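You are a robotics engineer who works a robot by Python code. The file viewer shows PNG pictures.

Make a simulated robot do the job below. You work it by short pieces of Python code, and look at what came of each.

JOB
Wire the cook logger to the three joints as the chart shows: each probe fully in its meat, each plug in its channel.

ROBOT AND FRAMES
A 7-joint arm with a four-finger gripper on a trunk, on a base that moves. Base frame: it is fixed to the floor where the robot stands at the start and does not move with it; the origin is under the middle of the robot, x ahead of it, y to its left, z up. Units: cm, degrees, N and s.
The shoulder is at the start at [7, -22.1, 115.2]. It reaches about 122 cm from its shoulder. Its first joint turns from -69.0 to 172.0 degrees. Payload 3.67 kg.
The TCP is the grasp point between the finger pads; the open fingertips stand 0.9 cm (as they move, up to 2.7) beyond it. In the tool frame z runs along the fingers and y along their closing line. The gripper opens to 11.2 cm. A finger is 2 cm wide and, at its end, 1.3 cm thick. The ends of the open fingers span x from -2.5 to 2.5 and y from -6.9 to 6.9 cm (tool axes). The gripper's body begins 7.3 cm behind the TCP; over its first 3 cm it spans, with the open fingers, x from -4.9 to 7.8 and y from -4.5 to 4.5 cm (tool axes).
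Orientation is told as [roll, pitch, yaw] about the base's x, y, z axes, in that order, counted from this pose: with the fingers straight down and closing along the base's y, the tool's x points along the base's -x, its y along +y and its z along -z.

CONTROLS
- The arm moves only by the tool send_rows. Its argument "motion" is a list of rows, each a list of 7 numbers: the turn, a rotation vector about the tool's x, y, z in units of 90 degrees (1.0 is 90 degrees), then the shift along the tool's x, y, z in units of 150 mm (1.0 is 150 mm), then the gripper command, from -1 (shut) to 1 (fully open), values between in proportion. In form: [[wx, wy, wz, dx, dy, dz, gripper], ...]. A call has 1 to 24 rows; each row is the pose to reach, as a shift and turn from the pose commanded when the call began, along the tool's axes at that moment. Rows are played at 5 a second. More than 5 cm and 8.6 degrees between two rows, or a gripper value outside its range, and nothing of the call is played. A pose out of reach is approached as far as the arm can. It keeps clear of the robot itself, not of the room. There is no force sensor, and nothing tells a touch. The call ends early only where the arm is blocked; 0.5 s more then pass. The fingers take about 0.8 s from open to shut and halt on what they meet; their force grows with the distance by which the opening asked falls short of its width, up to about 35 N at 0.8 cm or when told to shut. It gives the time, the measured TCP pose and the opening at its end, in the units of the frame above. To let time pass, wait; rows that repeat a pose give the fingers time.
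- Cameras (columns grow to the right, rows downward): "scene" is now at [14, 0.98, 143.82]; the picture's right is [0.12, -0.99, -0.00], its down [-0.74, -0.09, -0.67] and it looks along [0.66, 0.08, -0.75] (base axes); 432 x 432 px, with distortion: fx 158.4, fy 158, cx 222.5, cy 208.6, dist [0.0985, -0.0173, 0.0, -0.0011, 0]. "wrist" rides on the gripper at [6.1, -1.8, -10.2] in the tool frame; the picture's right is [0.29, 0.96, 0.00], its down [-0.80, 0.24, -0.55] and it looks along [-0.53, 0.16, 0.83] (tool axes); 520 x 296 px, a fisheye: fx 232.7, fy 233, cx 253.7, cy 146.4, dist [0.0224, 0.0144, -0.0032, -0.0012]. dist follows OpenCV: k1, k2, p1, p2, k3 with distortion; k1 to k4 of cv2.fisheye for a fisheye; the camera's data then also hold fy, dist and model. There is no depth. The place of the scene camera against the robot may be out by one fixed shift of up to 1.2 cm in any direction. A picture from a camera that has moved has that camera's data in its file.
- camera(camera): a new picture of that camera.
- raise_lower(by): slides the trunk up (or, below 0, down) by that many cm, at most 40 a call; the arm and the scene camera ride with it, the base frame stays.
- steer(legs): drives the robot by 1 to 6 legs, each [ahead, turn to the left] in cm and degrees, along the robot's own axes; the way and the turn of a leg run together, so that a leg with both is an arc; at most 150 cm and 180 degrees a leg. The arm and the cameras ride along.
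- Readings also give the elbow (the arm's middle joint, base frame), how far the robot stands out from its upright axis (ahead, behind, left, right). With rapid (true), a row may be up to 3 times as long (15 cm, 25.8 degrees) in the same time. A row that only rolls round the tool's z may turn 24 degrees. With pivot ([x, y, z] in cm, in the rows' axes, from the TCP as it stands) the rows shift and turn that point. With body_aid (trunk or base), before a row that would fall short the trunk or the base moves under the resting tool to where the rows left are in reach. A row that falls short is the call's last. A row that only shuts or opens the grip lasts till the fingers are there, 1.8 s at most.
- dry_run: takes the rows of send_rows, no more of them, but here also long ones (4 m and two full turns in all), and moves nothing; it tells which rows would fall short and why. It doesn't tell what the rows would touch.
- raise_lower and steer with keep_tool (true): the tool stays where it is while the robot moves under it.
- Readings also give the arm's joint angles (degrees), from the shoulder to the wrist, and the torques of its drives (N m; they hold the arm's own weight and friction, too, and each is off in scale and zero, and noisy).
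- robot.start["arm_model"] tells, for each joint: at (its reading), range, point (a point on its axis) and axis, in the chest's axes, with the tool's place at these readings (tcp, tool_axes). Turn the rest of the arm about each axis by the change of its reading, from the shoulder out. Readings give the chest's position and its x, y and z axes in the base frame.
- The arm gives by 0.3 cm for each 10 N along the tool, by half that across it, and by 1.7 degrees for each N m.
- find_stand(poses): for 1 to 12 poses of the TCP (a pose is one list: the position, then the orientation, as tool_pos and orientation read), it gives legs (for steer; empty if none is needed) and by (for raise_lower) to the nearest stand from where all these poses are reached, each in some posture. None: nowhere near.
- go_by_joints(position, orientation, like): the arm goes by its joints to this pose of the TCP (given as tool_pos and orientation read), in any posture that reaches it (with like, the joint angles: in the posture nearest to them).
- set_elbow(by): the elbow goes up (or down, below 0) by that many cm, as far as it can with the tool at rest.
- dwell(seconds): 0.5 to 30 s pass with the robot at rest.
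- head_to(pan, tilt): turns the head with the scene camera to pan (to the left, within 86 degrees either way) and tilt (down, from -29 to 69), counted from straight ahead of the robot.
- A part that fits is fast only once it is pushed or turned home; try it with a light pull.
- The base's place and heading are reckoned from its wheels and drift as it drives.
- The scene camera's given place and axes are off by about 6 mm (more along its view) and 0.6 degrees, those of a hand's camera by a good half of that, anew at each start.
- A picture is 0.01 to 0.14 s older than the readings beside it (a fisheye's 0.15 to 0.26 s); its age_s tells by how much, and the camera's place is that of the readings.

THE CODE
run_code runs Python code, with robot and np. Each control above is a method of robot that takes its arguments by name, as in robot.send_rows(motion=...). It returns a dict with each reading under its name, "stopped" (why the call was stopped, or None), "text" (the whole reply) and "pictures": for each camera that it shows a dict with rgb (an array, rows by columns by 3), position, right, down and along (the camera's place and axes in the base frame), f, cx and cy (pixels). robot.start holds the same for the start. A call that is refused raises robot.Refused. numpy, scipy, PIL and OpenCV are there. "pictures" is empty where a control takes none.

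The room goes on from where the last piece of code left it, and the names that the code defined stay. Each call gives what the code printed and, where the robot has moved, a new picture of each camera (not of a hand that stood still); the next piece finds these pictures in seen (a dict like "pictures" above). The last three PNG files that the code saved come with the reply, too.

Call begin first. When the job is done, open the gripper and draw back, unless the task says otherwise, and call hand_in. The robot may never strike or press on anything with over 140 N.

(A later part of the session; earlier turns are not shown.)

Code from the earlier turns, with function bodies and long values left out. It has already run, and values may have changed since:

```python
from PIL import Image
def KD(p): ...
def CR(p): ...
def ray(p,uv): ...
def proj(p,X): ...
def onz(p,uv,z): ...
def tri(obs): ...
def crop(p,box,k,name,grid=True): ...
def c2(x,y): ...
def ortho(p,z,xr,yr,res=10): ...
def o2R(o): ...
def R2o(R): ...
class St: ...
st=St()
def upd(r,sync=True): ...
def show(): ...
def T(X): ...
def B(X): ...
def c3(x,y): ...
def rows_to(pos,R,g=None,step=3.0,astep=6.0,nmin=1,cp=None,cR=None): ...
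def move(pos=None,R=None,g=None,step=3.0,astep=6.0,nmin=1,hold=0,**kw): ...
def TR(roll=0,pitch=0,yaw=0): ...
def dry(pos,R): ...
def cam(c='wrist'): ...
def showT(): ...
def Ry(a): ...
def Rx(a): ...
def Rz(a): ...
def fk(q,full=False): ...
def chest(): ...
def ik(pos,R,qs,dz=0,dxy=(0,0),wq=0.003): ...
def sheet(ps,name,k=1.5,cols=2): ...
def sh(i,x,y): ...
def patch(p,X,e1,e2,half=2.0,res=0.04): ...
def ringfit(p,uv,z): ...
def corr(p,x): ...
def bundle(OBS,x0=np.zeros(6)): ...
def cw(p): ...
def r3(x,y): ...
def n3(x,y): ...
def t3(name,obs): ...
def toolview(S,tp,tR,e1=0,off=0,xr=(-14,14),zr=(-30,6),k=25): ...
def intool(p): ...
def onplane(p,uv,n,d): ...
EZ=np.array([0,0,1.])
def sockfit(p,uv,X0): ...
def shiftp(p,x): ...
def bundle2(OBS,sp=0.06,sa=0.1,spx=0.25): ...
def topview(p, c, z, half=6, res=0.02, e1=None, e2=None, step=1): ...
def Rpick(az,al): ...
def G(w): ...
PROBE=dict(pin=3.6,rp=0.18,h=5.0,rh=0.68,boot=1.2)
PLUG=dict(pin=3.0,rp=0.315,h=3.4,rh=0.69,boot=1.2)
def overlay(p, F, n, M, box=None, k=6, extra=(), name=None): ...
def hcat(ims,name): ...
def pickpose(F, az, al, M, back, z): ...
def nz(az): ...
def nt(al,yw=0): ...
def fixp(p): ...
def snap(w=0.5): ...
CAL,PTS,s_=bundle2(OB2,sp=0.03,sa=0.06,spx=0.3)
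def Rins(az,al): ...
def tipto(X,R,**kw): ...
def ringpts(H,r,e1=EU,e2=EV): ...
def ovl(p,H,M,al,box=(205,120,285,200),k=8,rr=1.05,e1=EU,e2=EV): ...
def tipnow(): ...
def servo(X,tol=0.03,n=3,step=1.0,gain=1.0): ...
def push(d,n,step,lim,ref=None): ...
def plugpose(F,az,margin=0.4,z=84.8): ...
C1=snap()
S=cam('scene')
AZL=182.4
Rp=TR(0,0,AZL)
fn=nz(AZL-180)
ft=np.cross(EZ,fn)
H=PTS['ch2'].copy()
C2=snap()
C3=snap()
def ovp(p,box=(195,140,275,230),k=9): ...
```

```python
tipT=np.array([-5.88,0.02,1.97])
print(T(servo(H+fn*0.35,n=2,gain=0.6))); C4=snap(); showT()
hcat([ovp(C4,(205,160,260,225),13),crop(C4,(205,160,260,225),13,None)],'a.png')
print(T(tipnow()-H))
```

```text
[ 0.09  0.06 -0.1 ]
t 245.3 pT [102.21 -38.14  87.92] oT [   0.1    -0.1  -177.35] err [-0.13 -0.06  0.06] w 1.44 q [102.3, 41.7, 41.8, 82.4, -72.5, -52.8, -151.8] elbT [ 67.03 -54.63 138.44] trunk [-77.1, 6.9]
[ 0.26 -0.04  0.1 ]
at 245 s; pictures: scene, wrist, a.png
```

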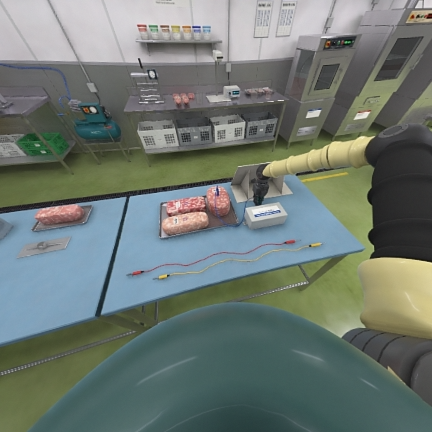

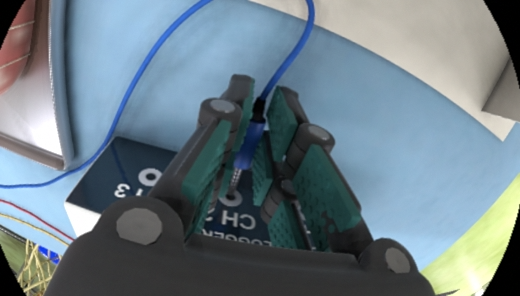

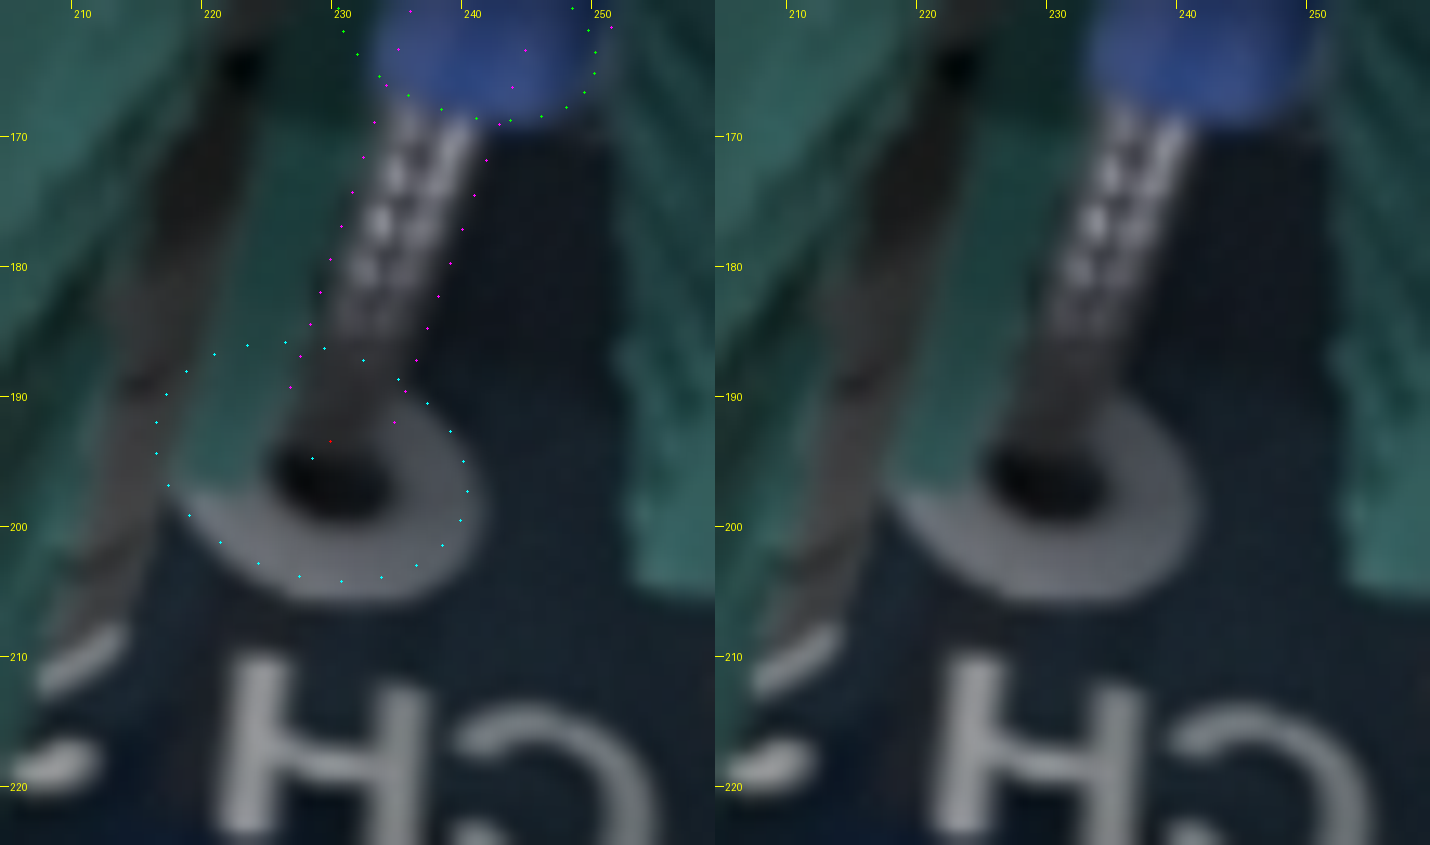

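```python
H=onplane(cw(C4),(229.8,196.0),fn,fn@H); print(T(H))
move(st.cp+B([0,-0.05,0]),hold=1)
e0=B([-0.11,0.02,0.0])
ok=push(-fn,6,0.2,0.3)
C5=snap(); hcat([ovp(C5,(205,160,260,225),13),crop(C5,(205,160,260,225),13,None)],'a.png')
```

```text
[ 96.08 -38.5   85.96]
depth -0.11 lag 0.03 tip-H [ 0.1   0.19 -0.04] e [0.02 0.1  0.03] [   0.1     0.   -177.35] 1.44 [68.31, -6.16, 10.68, -2.6, 0.44, -0.19]
depth -0.06 lag 0.18 tip-H [ 0.06  0.09 -0.05] e [0.18 0.02 0.01] [   0.1    -0.1  -177.35] 1.44 [67.76, -6.28, 10.83, -2.7, 0.45, -0.22]
depth 0.29 lag 0.03 tip-H [-0.29  0.   -0.04] e [ 0.03 -0.05  0.02] [   0.2    -0.1  -177.25] 1.44 [65.35, -7.14, 10.4, -1.04, 0.94, -0.21]
depth 0.49 lag 0.03 tip-H [-0.49 -0.13  0.02] e [ 0.04 -0.18  0.07] [   0.2    -0.2  -177.25] 1.44 [65.76, -6.71, 10.13, -1.04, 0.69, -0.04]
depth 0.62 lag 0.10 tip-H [-0.62 -0.04 -0.04] e [ 0.1  -0.08  0.01] [   0.2    -0.2  -177.35] 1.44 [65.34, -6.71, 10.01, -1.41, 0.83, -0.29]
depth 0.79 lag 0.13 tip-H [-0.79 -0.05 -0.04] e [ 0.14 -0.09  0.01] [   0.2    -0.2  -177.35] 1.44 [64.54, -6.63, 9.78, -1.63, 0.61, -0.35]
at 249 s; pictures: scene, wrist, a.png
```

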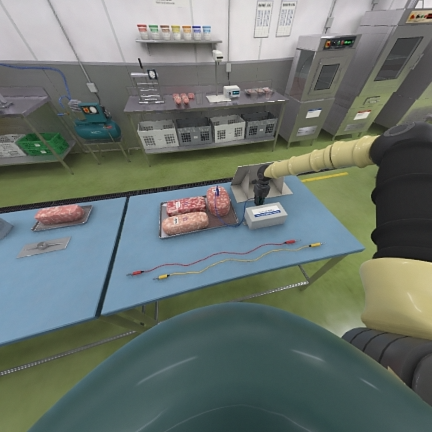

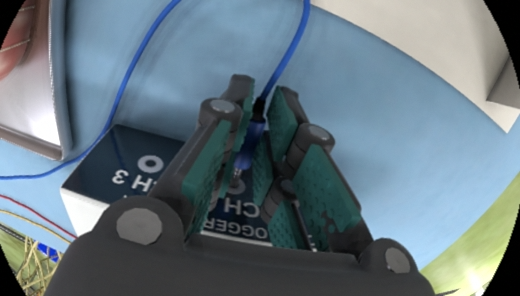

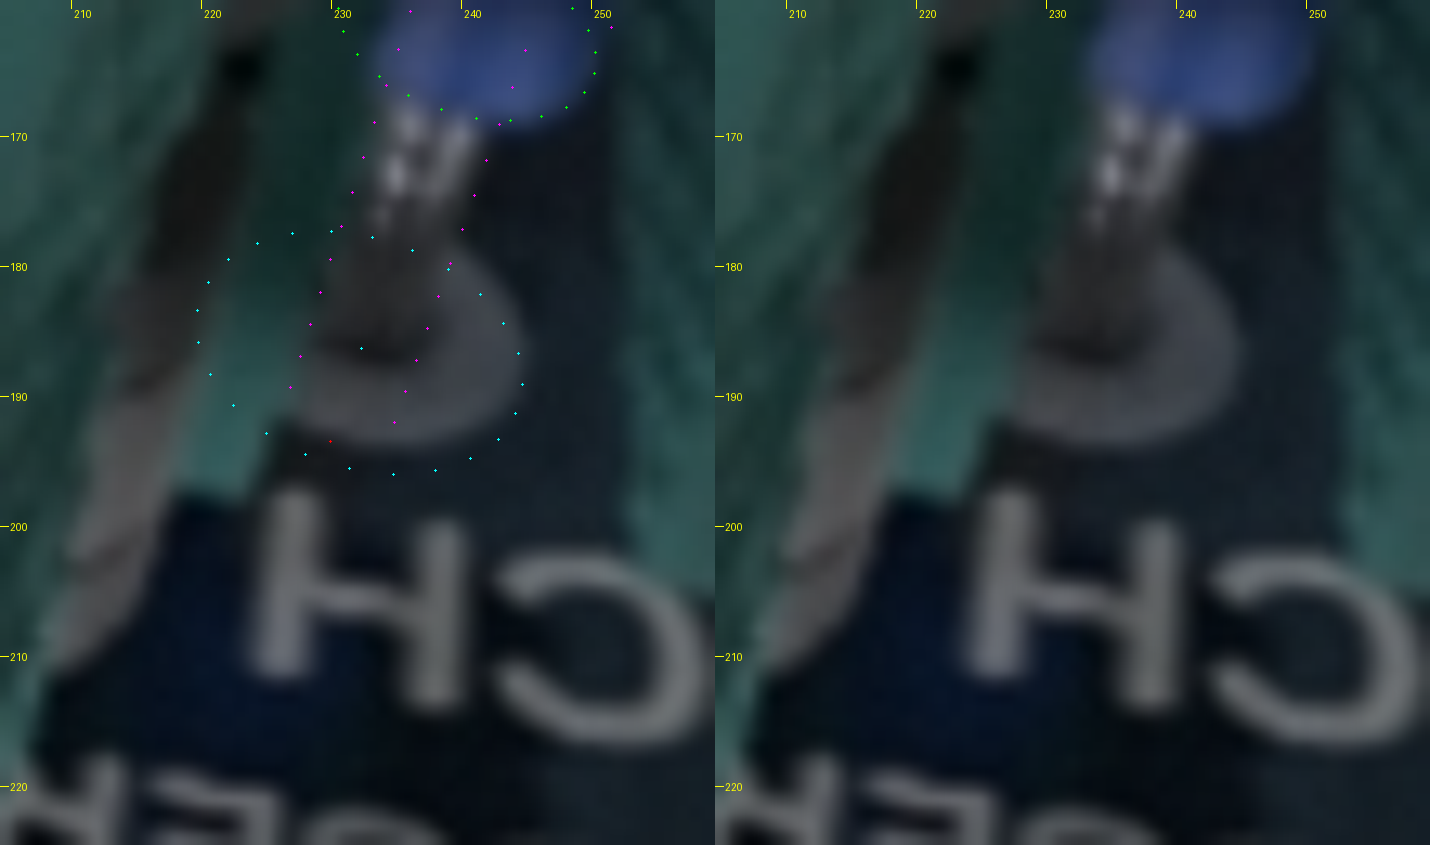

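```python
move(st.cp+B([0,0,0.04]),hold=1)
ok=push(-fn,6,0.28,0.45)
if ok: ok=push(-fn,8,0.15,0.55)
C6=snap(); hcat([ovp(C6,(205,100,280,200),9),crop(C6,(205,100,280,200),9,None)],'a.png')
```

```text
depth 1.06 lag 0.13 tip-H [-1.07 -0.02  0.07] e [ 0.14 -0.04  0.09] [   0.2    -0.1  -177.35] 1.44 [63.1, -6.13, 9.13, -0.47, 0.9, -0.88]
depth 1.40 lag 0.08 tip-H [-1.4  -0.06  0.02] e [ 0.08 -0.08  0.04] [   0.1    -0.1  -177.35] 1.44 [63.24, -6.11, 8.88, -0.67, 0.66, -0.9]
depth 1.76 lag -0.00 tip-H [-1.75 -0.13 -0.01] e [ 0.01 -0.13  0.01] [   0.1    -0.1  -177.35] 1.44 [61.45, -5.8, 8.57, 0.33, 0.74, -1.17]
depth 1.67 lag 0.37 tip-H [-1.67 -0.04  0.13] e [ 0.37 -0.03  0.16] [   0.1     0.   -177.35] 1.44 [59.44, -5.75, 8.17, 1.6, 1.55, -2.02]
depth 1.92 lag 0.39 tip-H [-1.91 -0.14  0.13] e [ 0.4  -0.12  0.17] [   0.2     0.1  -177.35] 1.44 [56.52, -5.33, 6.8, 4.26, 1.94, -2.55]
depth 2.29 lag 0.29 tip-H [-2.29 -0.07  0.07] e [ 0.29 -0.04  0.14] [   0.1     0.4  -177.35] 1.44 [58.8, -5.8, 8.28, 2.23, 1.75, -2.42]
depth 2.43 lag 0.31 tip-H [-2.43 -0.16 -0.01] e [ 0.31 -0.1   0.04] [   0.2     0.2  -177.15] 1.44 [57.39, -6.35, 7.99, 3.53, 2.15, -2.19]
depth 2.62 lag 0.26 tip-H [-2.62 -0.09  0.06] e [ 0.26 -0.03  0.12] [   0.2     0.3  -177.15] 1.44 [59.57, -6.38, 8.19, 3.62, 1.89, -2.01]
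depth 2.67 lag 0.36 tip-H [-2.67 -0.19 -0.  ] e [ 0.37 -0.12  0.06] [   0.2     0.3  -177.15] 1.44 [56.38, -6.6, 8.26, 3.7, 2.33, -2.08]
depth 2.87 lag 0.32 tip-H [-2.86 -0.11 -0.08] e [ 0.32 -0.04 -0.02] [   0.2     0.3  -177.15] 1.44 [56.27, -6.83, 7.94, 3.63, 1.85, -2.2]
depth 2.86 lag 0.48 tip-H [-2.85 -0.07  0.09] e [0.48 0.01 0.15] [   0.2     0.3  -177.15] 1.44 [55.5, -6.25, 7.5, 4.81, 2.43, -2.53]
depth 2.86 lag 0.62 tip-H [-2.86 -0.07  0.08] e [0.62 0.02 0.16] [   0.2     0.5  -177.15] 1.44 [52.71, -5.9, 6.24, 7.29, 3.26, -3.52]
at 257 s; pictures: scene, wrist, a.png
```

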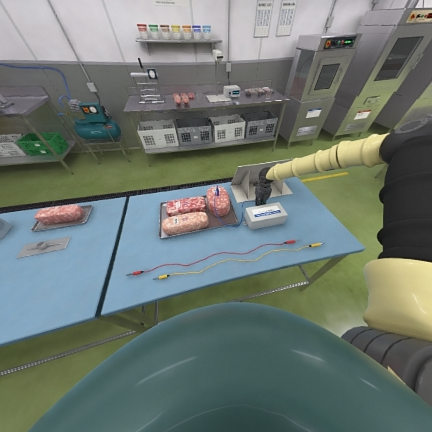

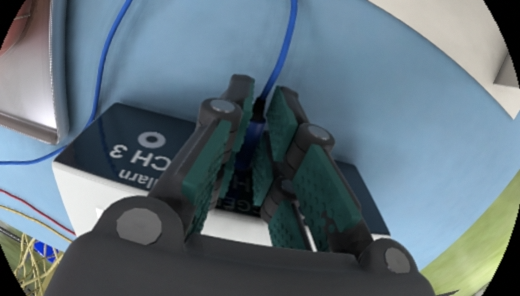

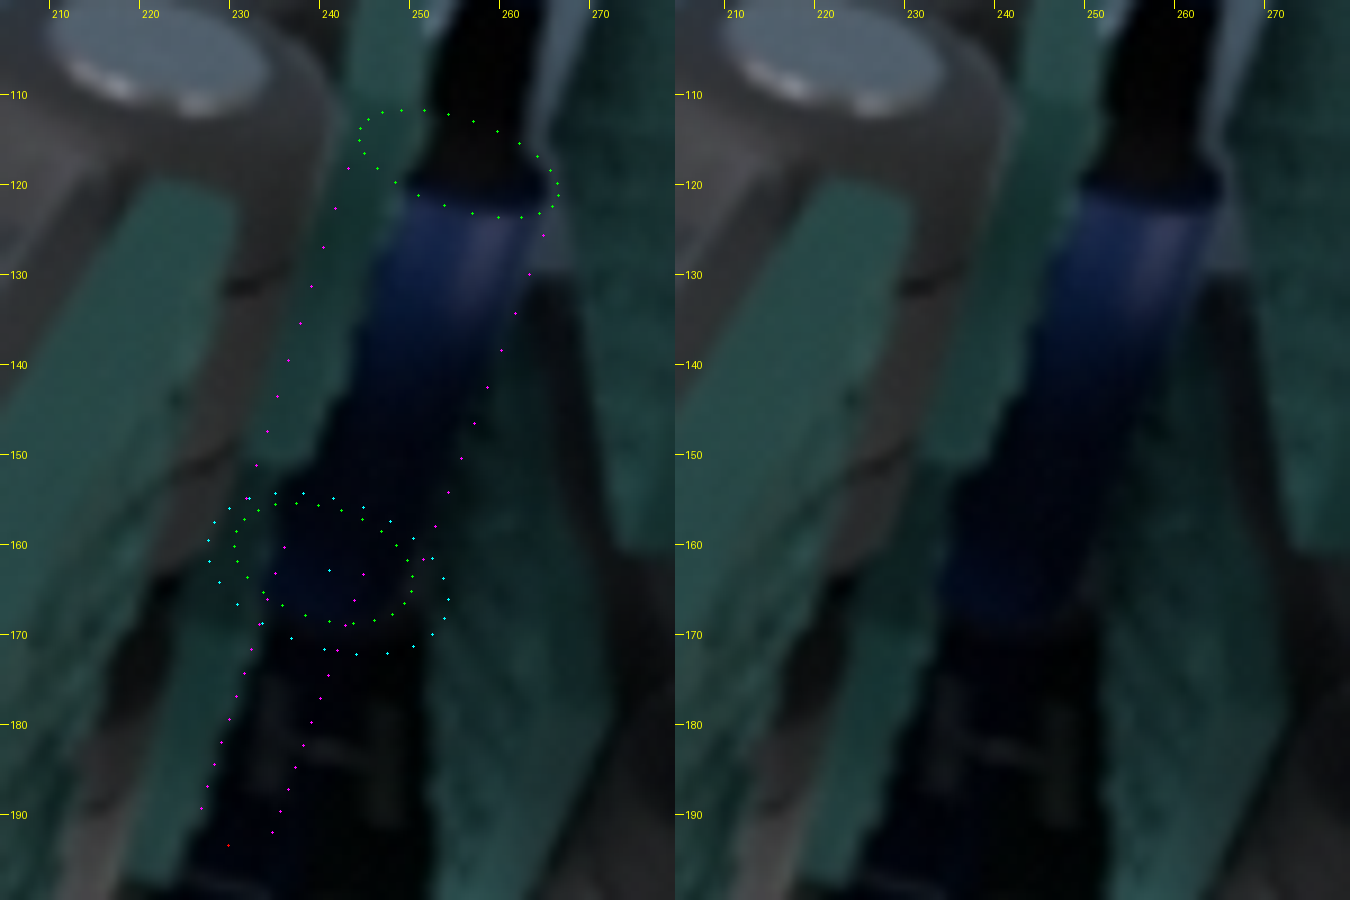

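```python
push(-fn,2,0.15,1.0)
move(st.cp+fn*0.72,hold=1); showT()
move(g=G(3.2),hold=3); C7=snap()
move(st.cp+[0,0,6],step=1.5); move(g=G(8),hold=2); C8=snap(); showT()
move(B([91.5,-37,96.5]),step=1.5); C9=snap(); showT()
def enh(p,gam=0.55):
    q=dict(p); q['rgb']=(255*(p['rgb']/255.)**gam).astype(np.uint8); return q
hcat([overlay(cw(enh(C7)),H,-fn,PLUG,box=(205,90,285,190),k=7),overlay(cw(enh(C8)),H,-fn,PLUG,box=(205,60,275,160),k=7),overlay(cw(enh(C9)),H,-fn,PLUG,k=7)],'a.png')
```

```text
depth 2.86 lag 0.77 tip-H [-2.86 -0.07  0.08] e [0.77 0.01 0.17] [   0.1     0.6  -177.25] 1.44 [51.47, -4.86, 5.01, 8.15, 3.22, -4.38]
depth 2.86 lag 0.91 tip-H [-2.86 -0.06  0.07] e [0.91 0.02 0.18] [   0.2     0.8  -177.35] 1.44 [47.32, -4.67, 4.08, 11.52, 4.61, -5.66]
t 258.3 pT [ 99.08 -38.28  88.04] oT [   0.1     0.2  -177.35] err [ 0.09 -0.    0.14] w 1.44 q [104.5, 44.1, 39.9, 88.1, -75.5, -51.2, -148.3] elbT [ 65.36 -56.81 139.39] trunk [-77.1, 6.9]
t 262.8 pT [ 98.83 -38.27  93.81] oT [  -0.1    -0.2  -177.35] err [-0.15  0.01 -0.09] w 8.0 q [109.4, 45.7, 40.3, 90.6, -73.9, -55.6, -148.9] elbT [ 63.72 -57.74 142.56] trunk [-77.1, 6.9]
t 265.1 pT [ 91.58 -36.91  96.53] oT [  -0.1    -0.2  -177.35] err [0.08 0.09 0.03] w 8.0 q [116.8, 50.7, 36.5, 103.7, -78.8, -56.0, -141.1] elbT [ 59.33 -61.01 145.33] trunk [-77.1, 6.9]
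at 265 s; pictures: scene, wrist, a.png
```

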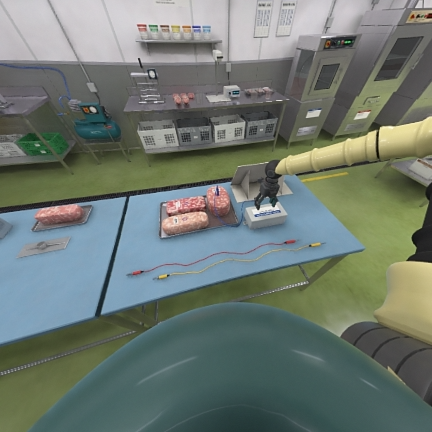

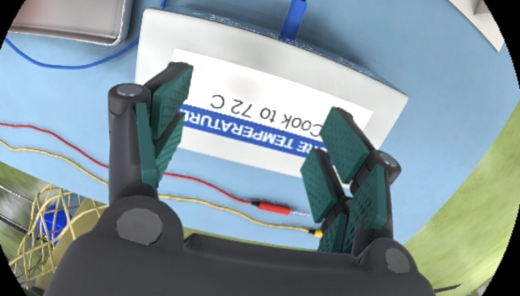

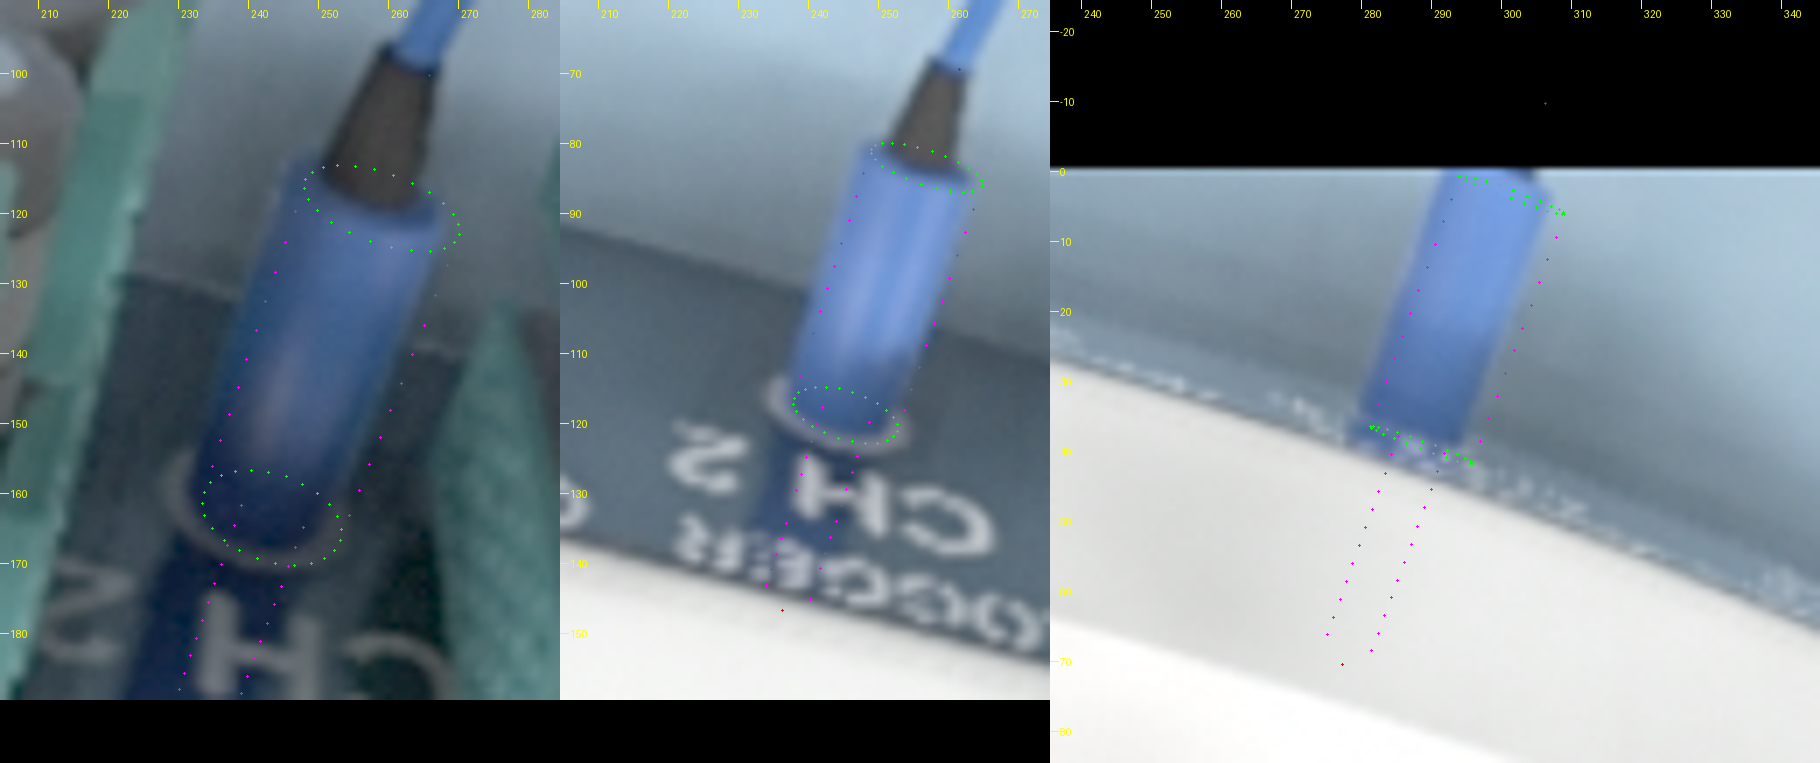

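```python
move(B([88,-38,110]),g=G(5))
move(B([80,-40,110]),TR(0,0,60),astep=8)
move(B([74,-42,104]),TR(0,0,-60),astep=8)
move(B([73,-46,93]),TR(0,0,-90)); showT()
Q1=snap(); Image.fromarray(topview(Q1,(72,-48),82.68,6,.015)).save('a.png')
```

```text
t 275.9 pT [ 73.01 -46.02  93.19] oT [ -0.2    0.   -90.15] err [ 0.01 -0.02  0.19] w 5.02 q [139.5, 60.0, 3.4, 122.8, -90.7, -44.3, 135.2] elbT [ 46.48 -66.55 150.15] trunk [-77.1, 6.9]
at 276 s; pictures: scene, wrist, a.png
```

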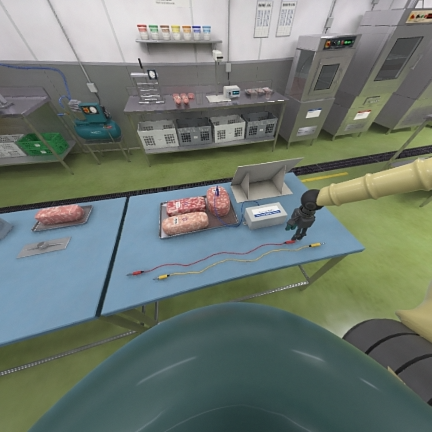

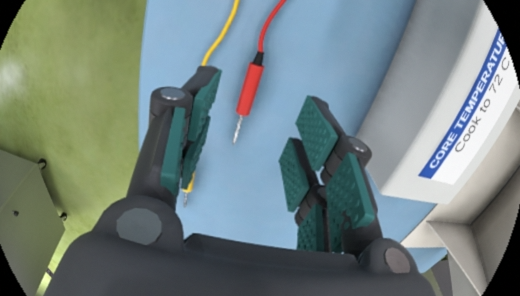

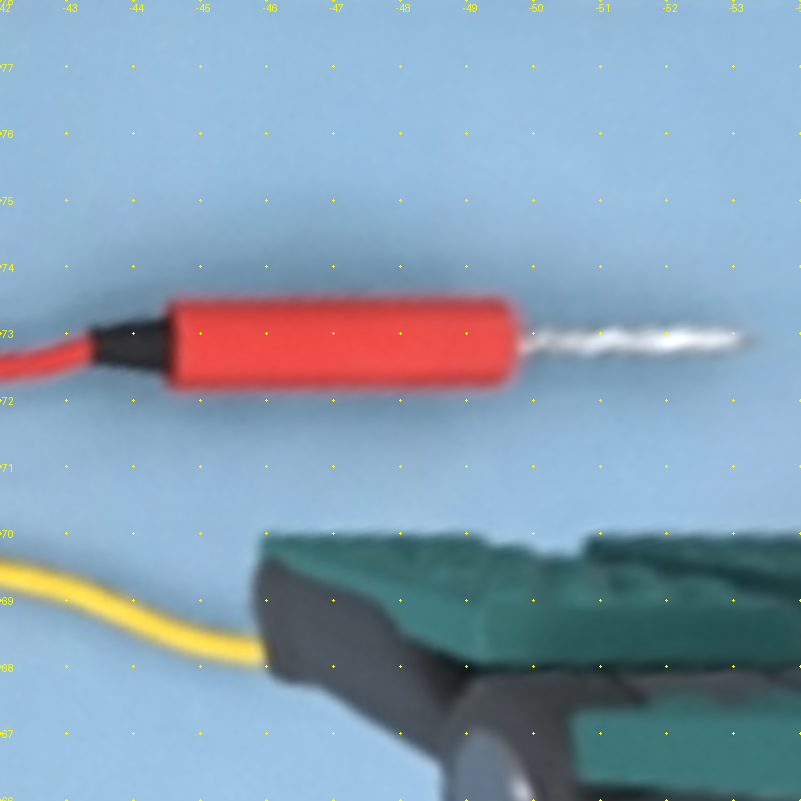

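```python
move(B([76,-48,108]),TR(0,0,-90),g=G(3))
AL=30; Rk=Rpick(-89.3,AL)
qs,e,el,wr=ik(B([76,-48,106]),Rk,np.array([125,10,-25,115,110,10,-50.])); print(qs,e,el)
r=upd(robot.go_by_joints(position=list(B([76,-48,106])),orientation=list(R2o(Rk)),like=list(qs))); showT()
Fr=B([72.88,-49.52,82.67]); azr=-89.3
P,R=pickpose(Fr,azr,AL,PROBE,4.85,88.5)
move(P,R,step=2.5); Q2=snap(); showT()
hcat([overlay(cw(Q2),Fr,nz(azr),PROBE,k=7)],'a.png')
```

```text
[138.58  -2.69 -21.29 126.65 116.38  14.75 -42.27] 0.0004448358352144723 [ 63.97 -21.   169.03]
t 284.8 pT [ 75.92 -47.99 106.06] oT [  0.2  -30.   -89.45] err [0. 0. 0.] w 2.99 q [138.6, -2.5, -21.2, 126.7, 115.7, 14.8, -41.5] elbT [ 64.16 -20.98 169.07] trunk [-77.1, 6.9]
t 287.4 pT [ 72.74 -45.59  88.49] oT [  0.2  -30.   -89.45] err [-0.09 -0.08 -0.01] w 2.99 q [108.3, -22.8, -33.7, 124.2, 130.4, -12.1, -33.7] elbT [ 74.33  -3.57 144.64] trunk [-77.1, 6.9]
at 287 s; pictures: scene, wrist, a.png
```

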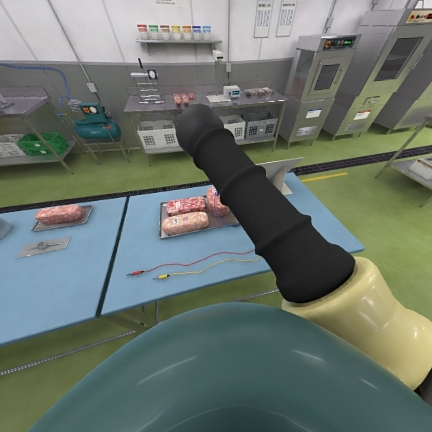

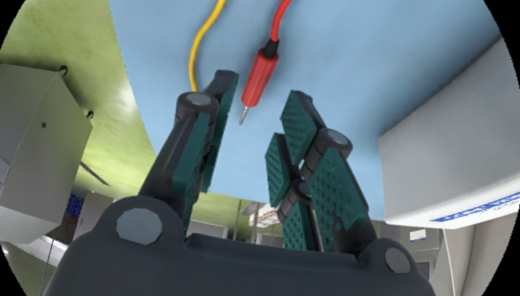

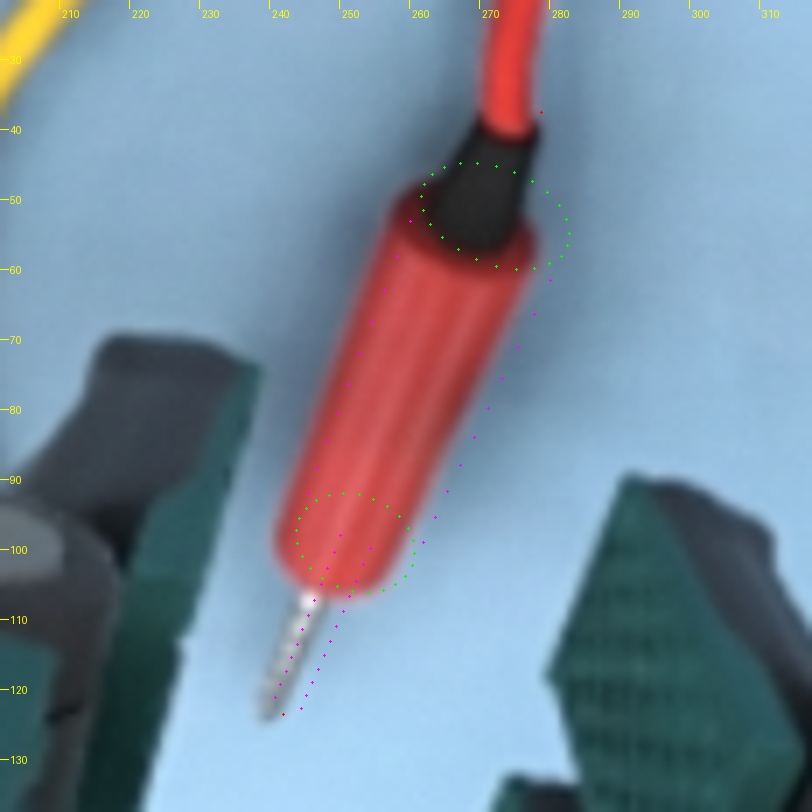

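```python
move(st.cp+[0,0,2])
r=upd(robot.set_elbow(by=8)); showT()
Fr=B([72.68,-49.58,82.67])
P,R=pickpose(Fr,azr,AL,PROBE,4.85,87.5)
move(P,R,step=1.5); Q2=snap(); showT()
hcat([overlay(cw(Q2),Fr,nz(azr),PROBE,k=7)],'a.png')
```

```text
t 289.8 pT [ 72.88 -45.51  90.53] oT [ -0.5  -29.9  -89.15] err [0. 0. 0.] w 2.99 q [114.4, -17.5, -28.7, 125.4, 151.5, -6.7, -60.0] elbT [ 73.82  -8.11 149.83] trunk [-77.1, 6.9]
t 291.3 pT [ 72.61 -45.55  87.47] oT [  0.2  -30.   -89.55] err [-0.02  0.03 -0.03] w 2.99 q [110.0, -18.5, -29.8, 123.9, 152.5, -9.3, -58.0] elbT [ 75.07  -7.11 146.39] trunk [-77.1, 6.9]
at 291 s; pictures: scene, wrist, a.png
```

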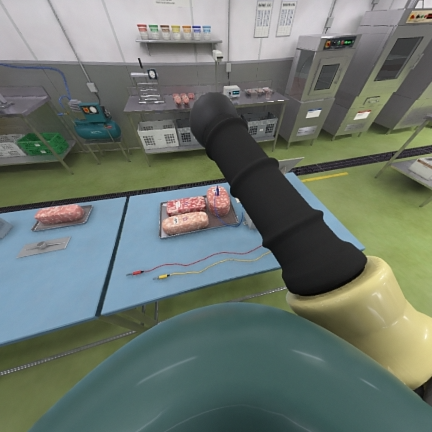

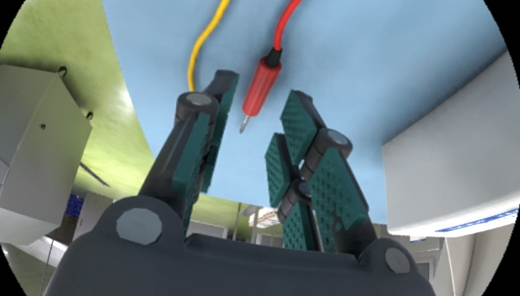

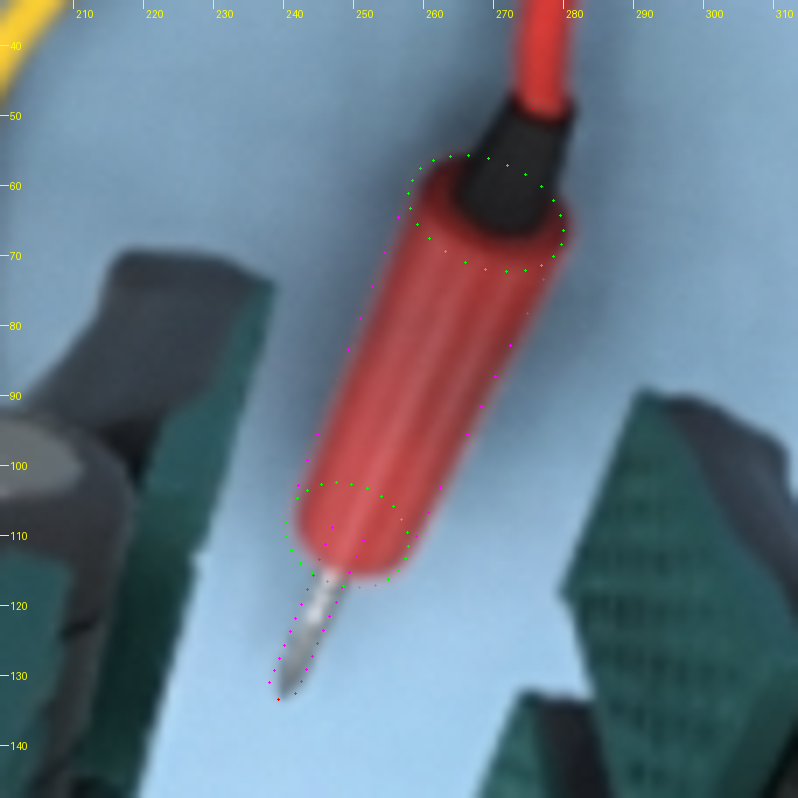

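```python
PROBE.update(rh=0.65,rp=0.16)
P,R=pickpose(B([72.74,-49.56,82.67]),azr,AL,PROBE,4.8,85.7)
move(P,R,g=G(2.8),step=0.6,hold=1); showT()
move(P-[0,0,0.08],g=G(1.9),hold=1); Q5=snap(); showT()
move(P-[0,0,0.16],g=-1,hold=3); Q6=snap(); showT()
move(P+[0,0,1.5],step=0.7); Q7=snap(); showT()
hcat([crop(p,(220,55,300,175),7,None) for p in (Q5,Q6,Q7)],'a.png')
```

```text
t 292.6 pT [ 72.73 -45.6   85.72] oT [  0.2  -29.9  -89.15] err [0.04 0.   0.02] w 2.79 q [106.8, -19.5, -30.8, 122.4, 150.0, -10.6, -53.8] elbT [ 75.48  -6.41 143.92] trunk [-77.1, 6.9]
t 293.8 pT [ 72.76 -45.58  85.7 ] oT [  0.2  -29.9  -89.15] err [0.07 0.02 0.08] w 1.87 q [106.8, -19.5, -30.8, 122.4, 149.9, -10.5, -53.7] elbT [ 75.4   -6.46 143.53] trunk [-77.1, 6.9]
t 296.0 pT [ 72.57 -45.67  85.48] oT [  0.1  -29.9  -89.15] err [-0.12 -0.07 -0.06] w 1.42 q [106.7, -19.5, -30.8, 122.4, 149.9, -10.6, -53.6] elbT [ 75.4   -6.46 143.53] trunk [-77.1, 6.9]
t 297.5 pT [ 72.62 -45.74  87.13] oT [  0.1  -29.9  -89.15] err [-0.07 -0.14 -0.07] w 1.42 q [108.6, -19.3, -30.6, 123.5, 148.7, -10.2, -53.6] elbT [ 75.01  -6.48 145.5 ] trunk [-77.1, 6.9]
at 297 s; pictures: scene, wrist, a.png
```

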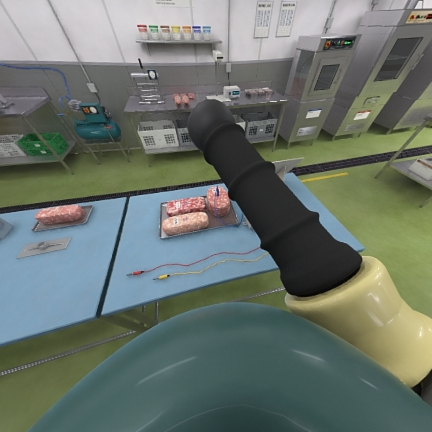

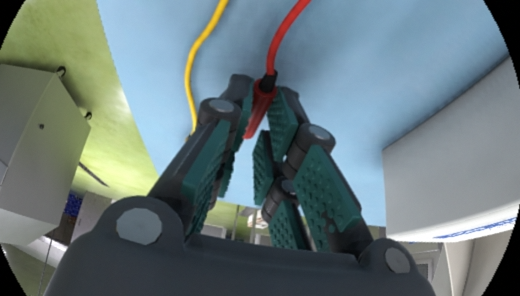

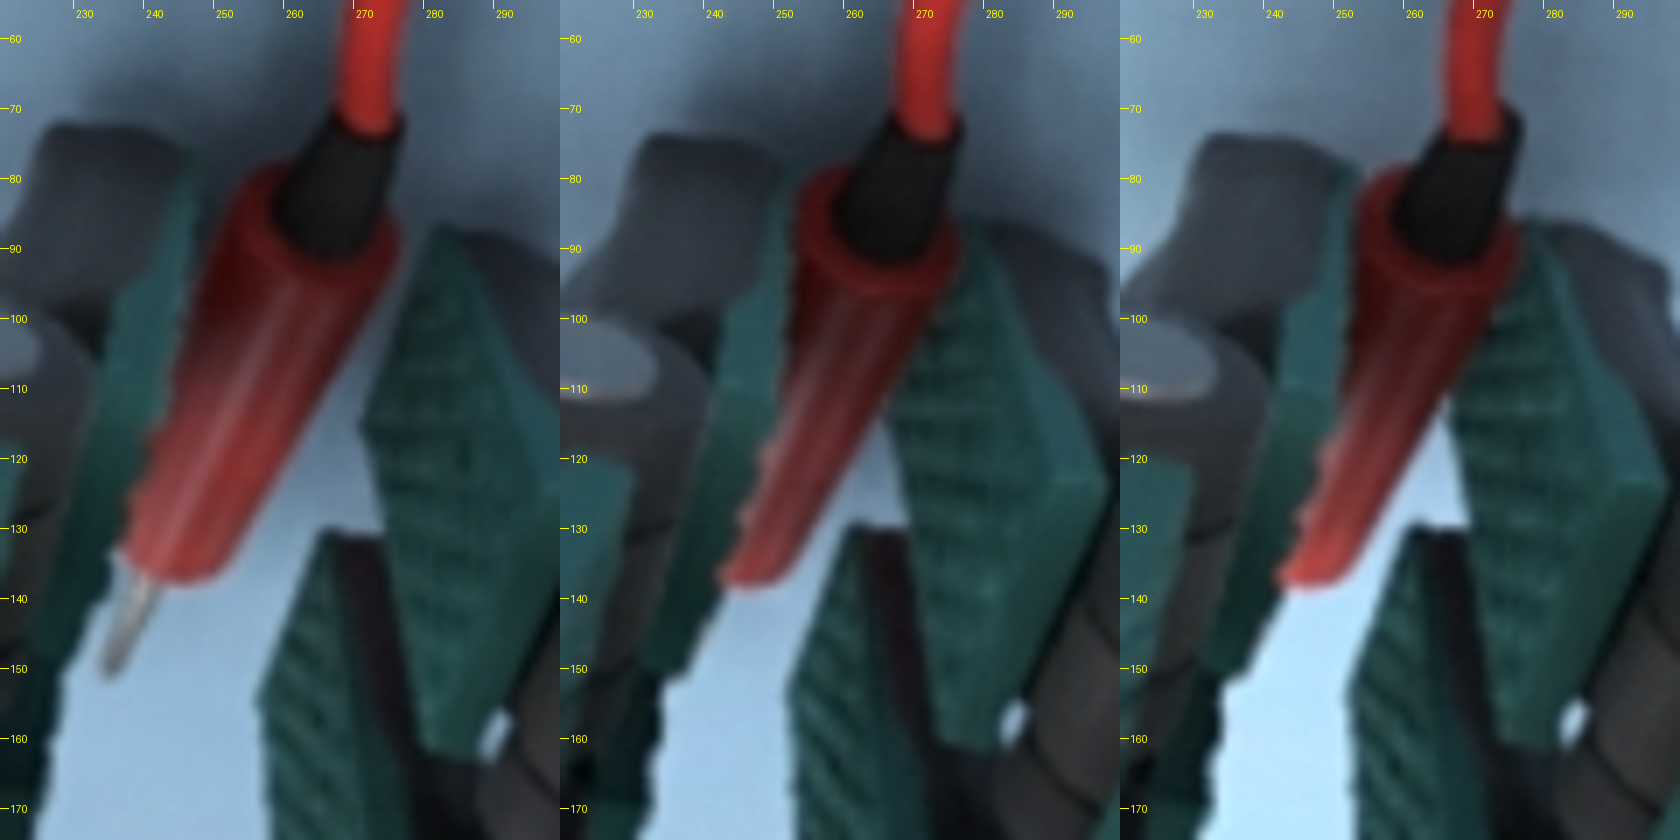

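```python
AL_=30.0
def tip_from(p,uv,ztcp,al):
    WT=intool(p); up=np.array([-np.sin(np.radians(al)),0,-np.cos(np.radians(al))])
    return onplane(WT,uv,up,82.66-ztcp)
print('blue check',tip_from(Q7,(235,158.3),85.52,25.2))
tipT=tip_from(Q7,(235.2,151.9),85.55,AL_); print(tipT,tip_from(Q7,(271.8,71.5),85.55,AL_))
move(B([73,-44,100]),step=2); showT()
print(dry(B([80,-20,112]),Rins(60,AL_)))
move(B([80,-20,112]),Rins(60,AL_),step=2,astep=5); showT()
W=snap(); S=cam('scene'); crop(S,(90,110,370,310),5,'a.png')
print(dry(B([84,8,108]),Rins(65,AL_)))
```

```text
blue check [-5.49  0.06  5.74]
[-5.31 -0.01  6.4 ] [ 3.37 -0.05  1.39]
t 299.3 pT [ 72.85 -44.01  99.8 ] oT [  0.2  -29.8  -89.15] err [-0.15 -0.01 -0.2 ] w 1.42 q [127.4, -16.7, -25.7, 130.3, 139.1, -0.6, -53.1] elbT [ 68.77  -8.67 160.24] trunk [-77.1, 6.9]
every row is in reach
t 303.6 pT [ 79.79 -19.97 111.95] oT [   0.4    59.9  -119.65] err [-0.21  0.03 -0.05] w 1.42 q [138.0, 67.7, 21.3, 133.3, 139.9, 4.0, -55.2] elbT [ 43.47 -69.75 145.45] trunk [-77.1, 6.9]
every row is in reach
at 305 s; pictures: scene, wrist, a.png
```

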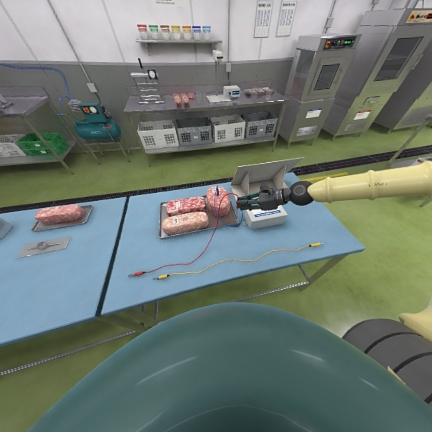

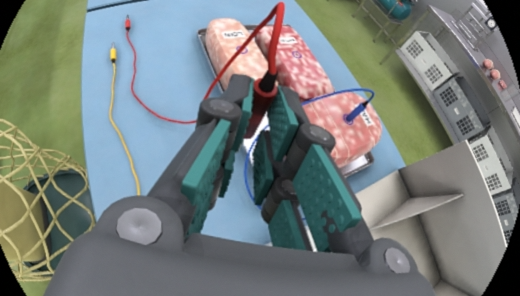

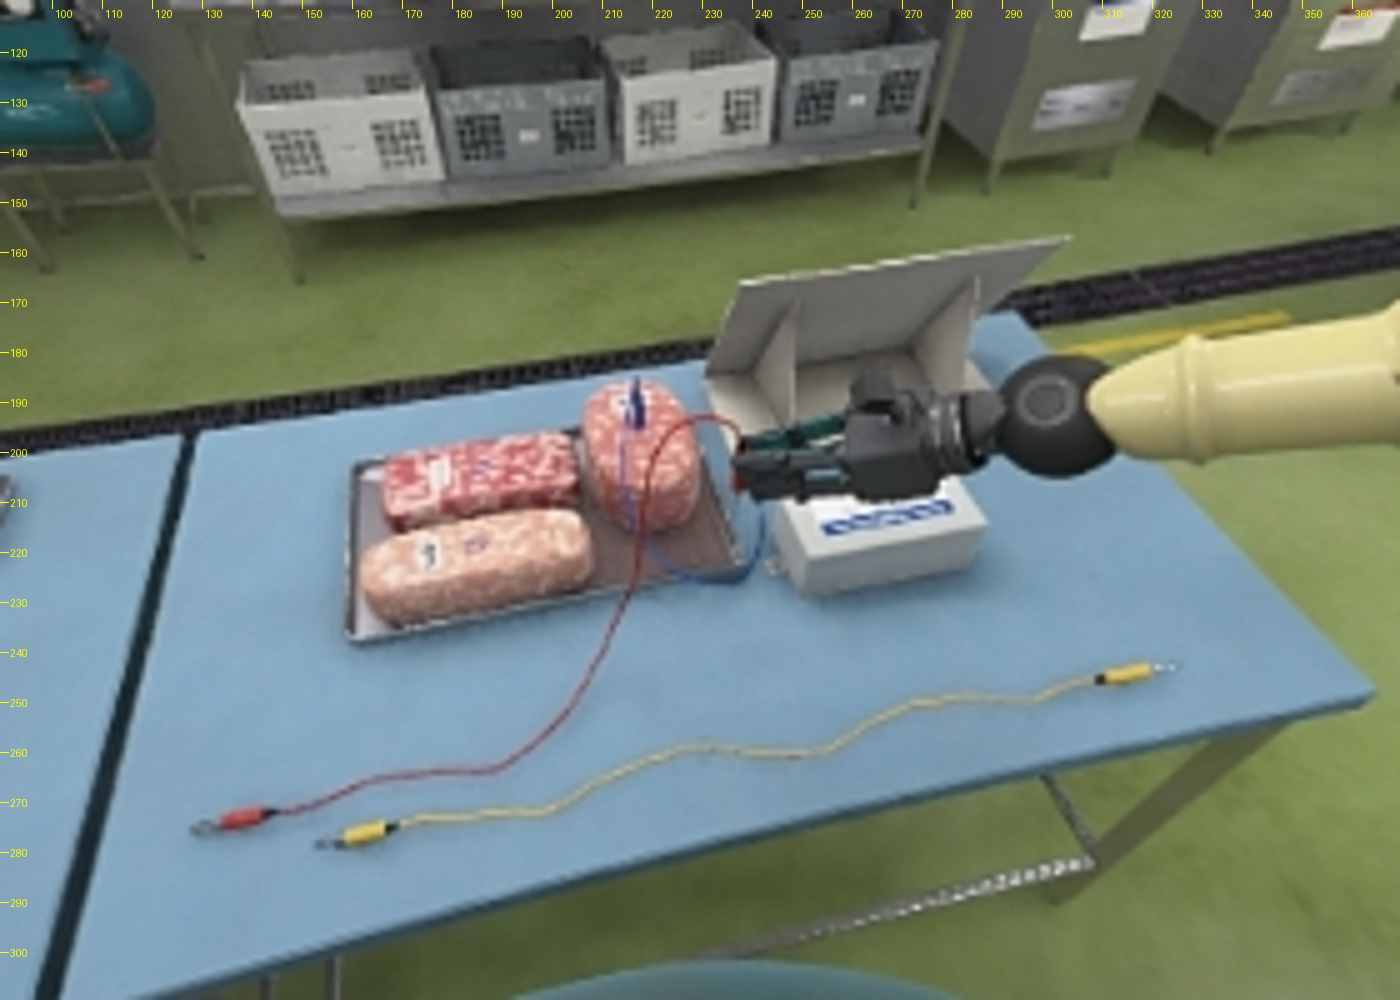

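```python
cp,cR=st.cp.copy(),st.cR.copy()
r=upd(robot.set_elbow(by=18)); showT()
print(dry(B([88,2,108]),Rins(55,AL_)))
qn=np.array(st.r['joint angles'])
for az in (40,45,50):
    R=Rins(az,AL_); print(az,*ik(PTS['bacon']-[0,0,3.85]-R@tipT,R,qn))
```

```text
t 305.4 pT [ 79.8  -20.01 111.91] oT [   0.4    59.9  -119.65] err [0. 0. 0.] w 1.42 q [138.0, 67.4, 21.0, 133.3, 143.0, 3.8, -58.4] elbT [ 43.67 -69.88 145.99] trunk [-77.1, 6.9]
every row is in reach
40 [ 99.02  18.48  40.87  95.   162.   -28.2  -46.08] 0.0015396965635880928 [ 76.78 -36.43 137.55] [ 91.83  -6.36 103.09]
45 [ 97.21  21.12  43.72  93.54 155.38 -22.34 -45.91] 0.0012882144465850487 [ 76.25 -38.59 136.01] [ 93.13  -7.78 103.09]
50 [ 94.65  23.91  47.83  91.77 148.13 -15.81 -45.49] 0.001513477411514973 [ 75.56 -40.81 133.92] [ 94.55  -9.08 103.09]
at 305 s; pictures: scene, wrist
```

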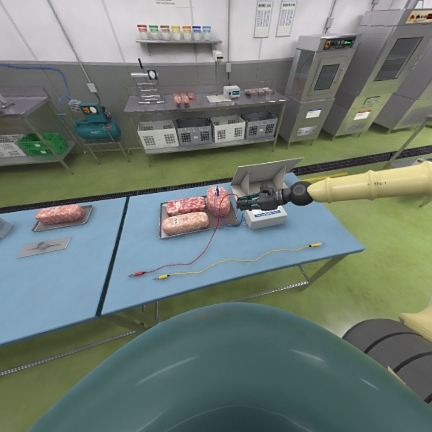

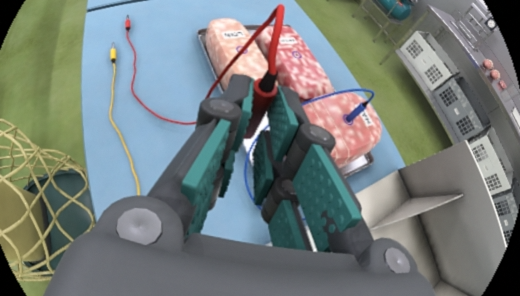

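```python
move(B([88,4,110]),Rins(60,AL_),step=2); showT()
r=upd(robot.set_elbow(by=10)); showT()
H=PTS['bacon'].copy(); Ri=Rins(45,AL_)
print(dry(H+[0,0,8]-Ri@tipT,Ri))
W=snap(); S=cam('scene'); crop(S,(90,110,370,310),5,'a.png')
```

```text
t 308.5 pT [ 87.92   3.94 110.1 ] oT [   0.2    60.3  -119.95] err [-0.08 -0.06  0.1 ] w 1.42 q [122.8, 28.4, 34.8, 124.1, 145.4, -21.5, -36.7] elbT [ 68.08 -45.23 155.17] trunk [-77.1, 6.9]
t 310.3 pT [ 87.95   3.88 110.09] oT [  -0.1    60.3  -120.05] err [0. 0. 0.] w 1.42 q [132.9, 8.9, 17.9, 124.1, 126.2, -38.4, -2.9] elbT [ 67.06 -29.05 164.86] trunk [-77.1, 6.9]
every row is in reach
at 311 s; pictures: scene, wrist, a.png
```

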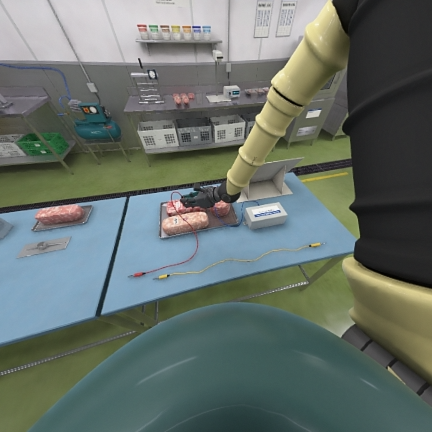

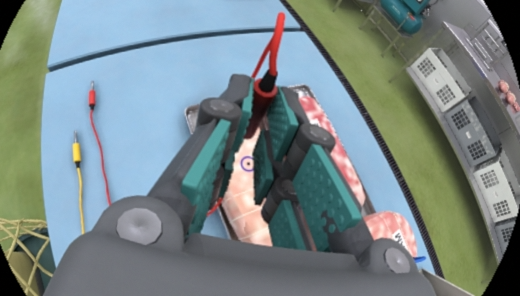

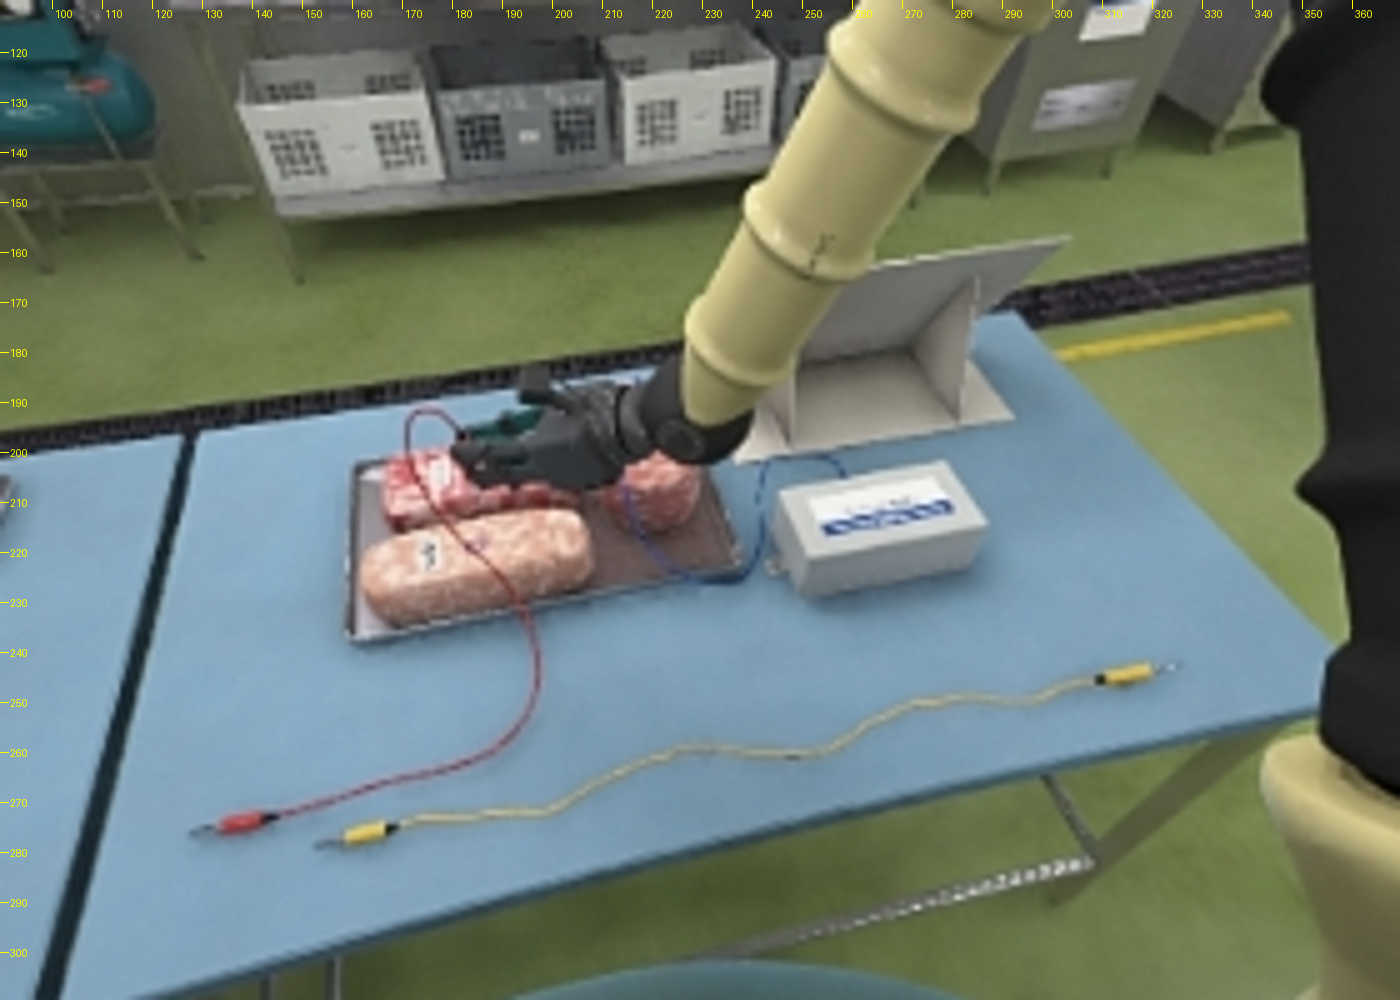

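```python
tipto(H+[0,0,9],Ri,step=2); A1=snap()
tipto(H+[0,0,2],Ri,step=1.5); A2=snap(); showT()
hcat([ovl(A2,H,PROBE,AL_,(205,70,285,180),7),ovl(A2,H,PROBE,AL_,(215,135,260,180),14)],'a.png')
S=cam('scene'); crop(S,(140,160,290,260),8,'b.png')
```

```text
t 316.2 pT [106.6    6.04  97.67] oT [  -0.1    60.   -135.05] err [-0.1   0.26 -0.2 ] w 1.42 q [115.4, 0.7, 16.9, 97.3, 138.8, -35.6, 0.5] elbT [ 75.66 -21.56 151.43] trunk [-77.1, 6.9]
at 316 s; pictures: scene, wrist, a.png, b.png
```

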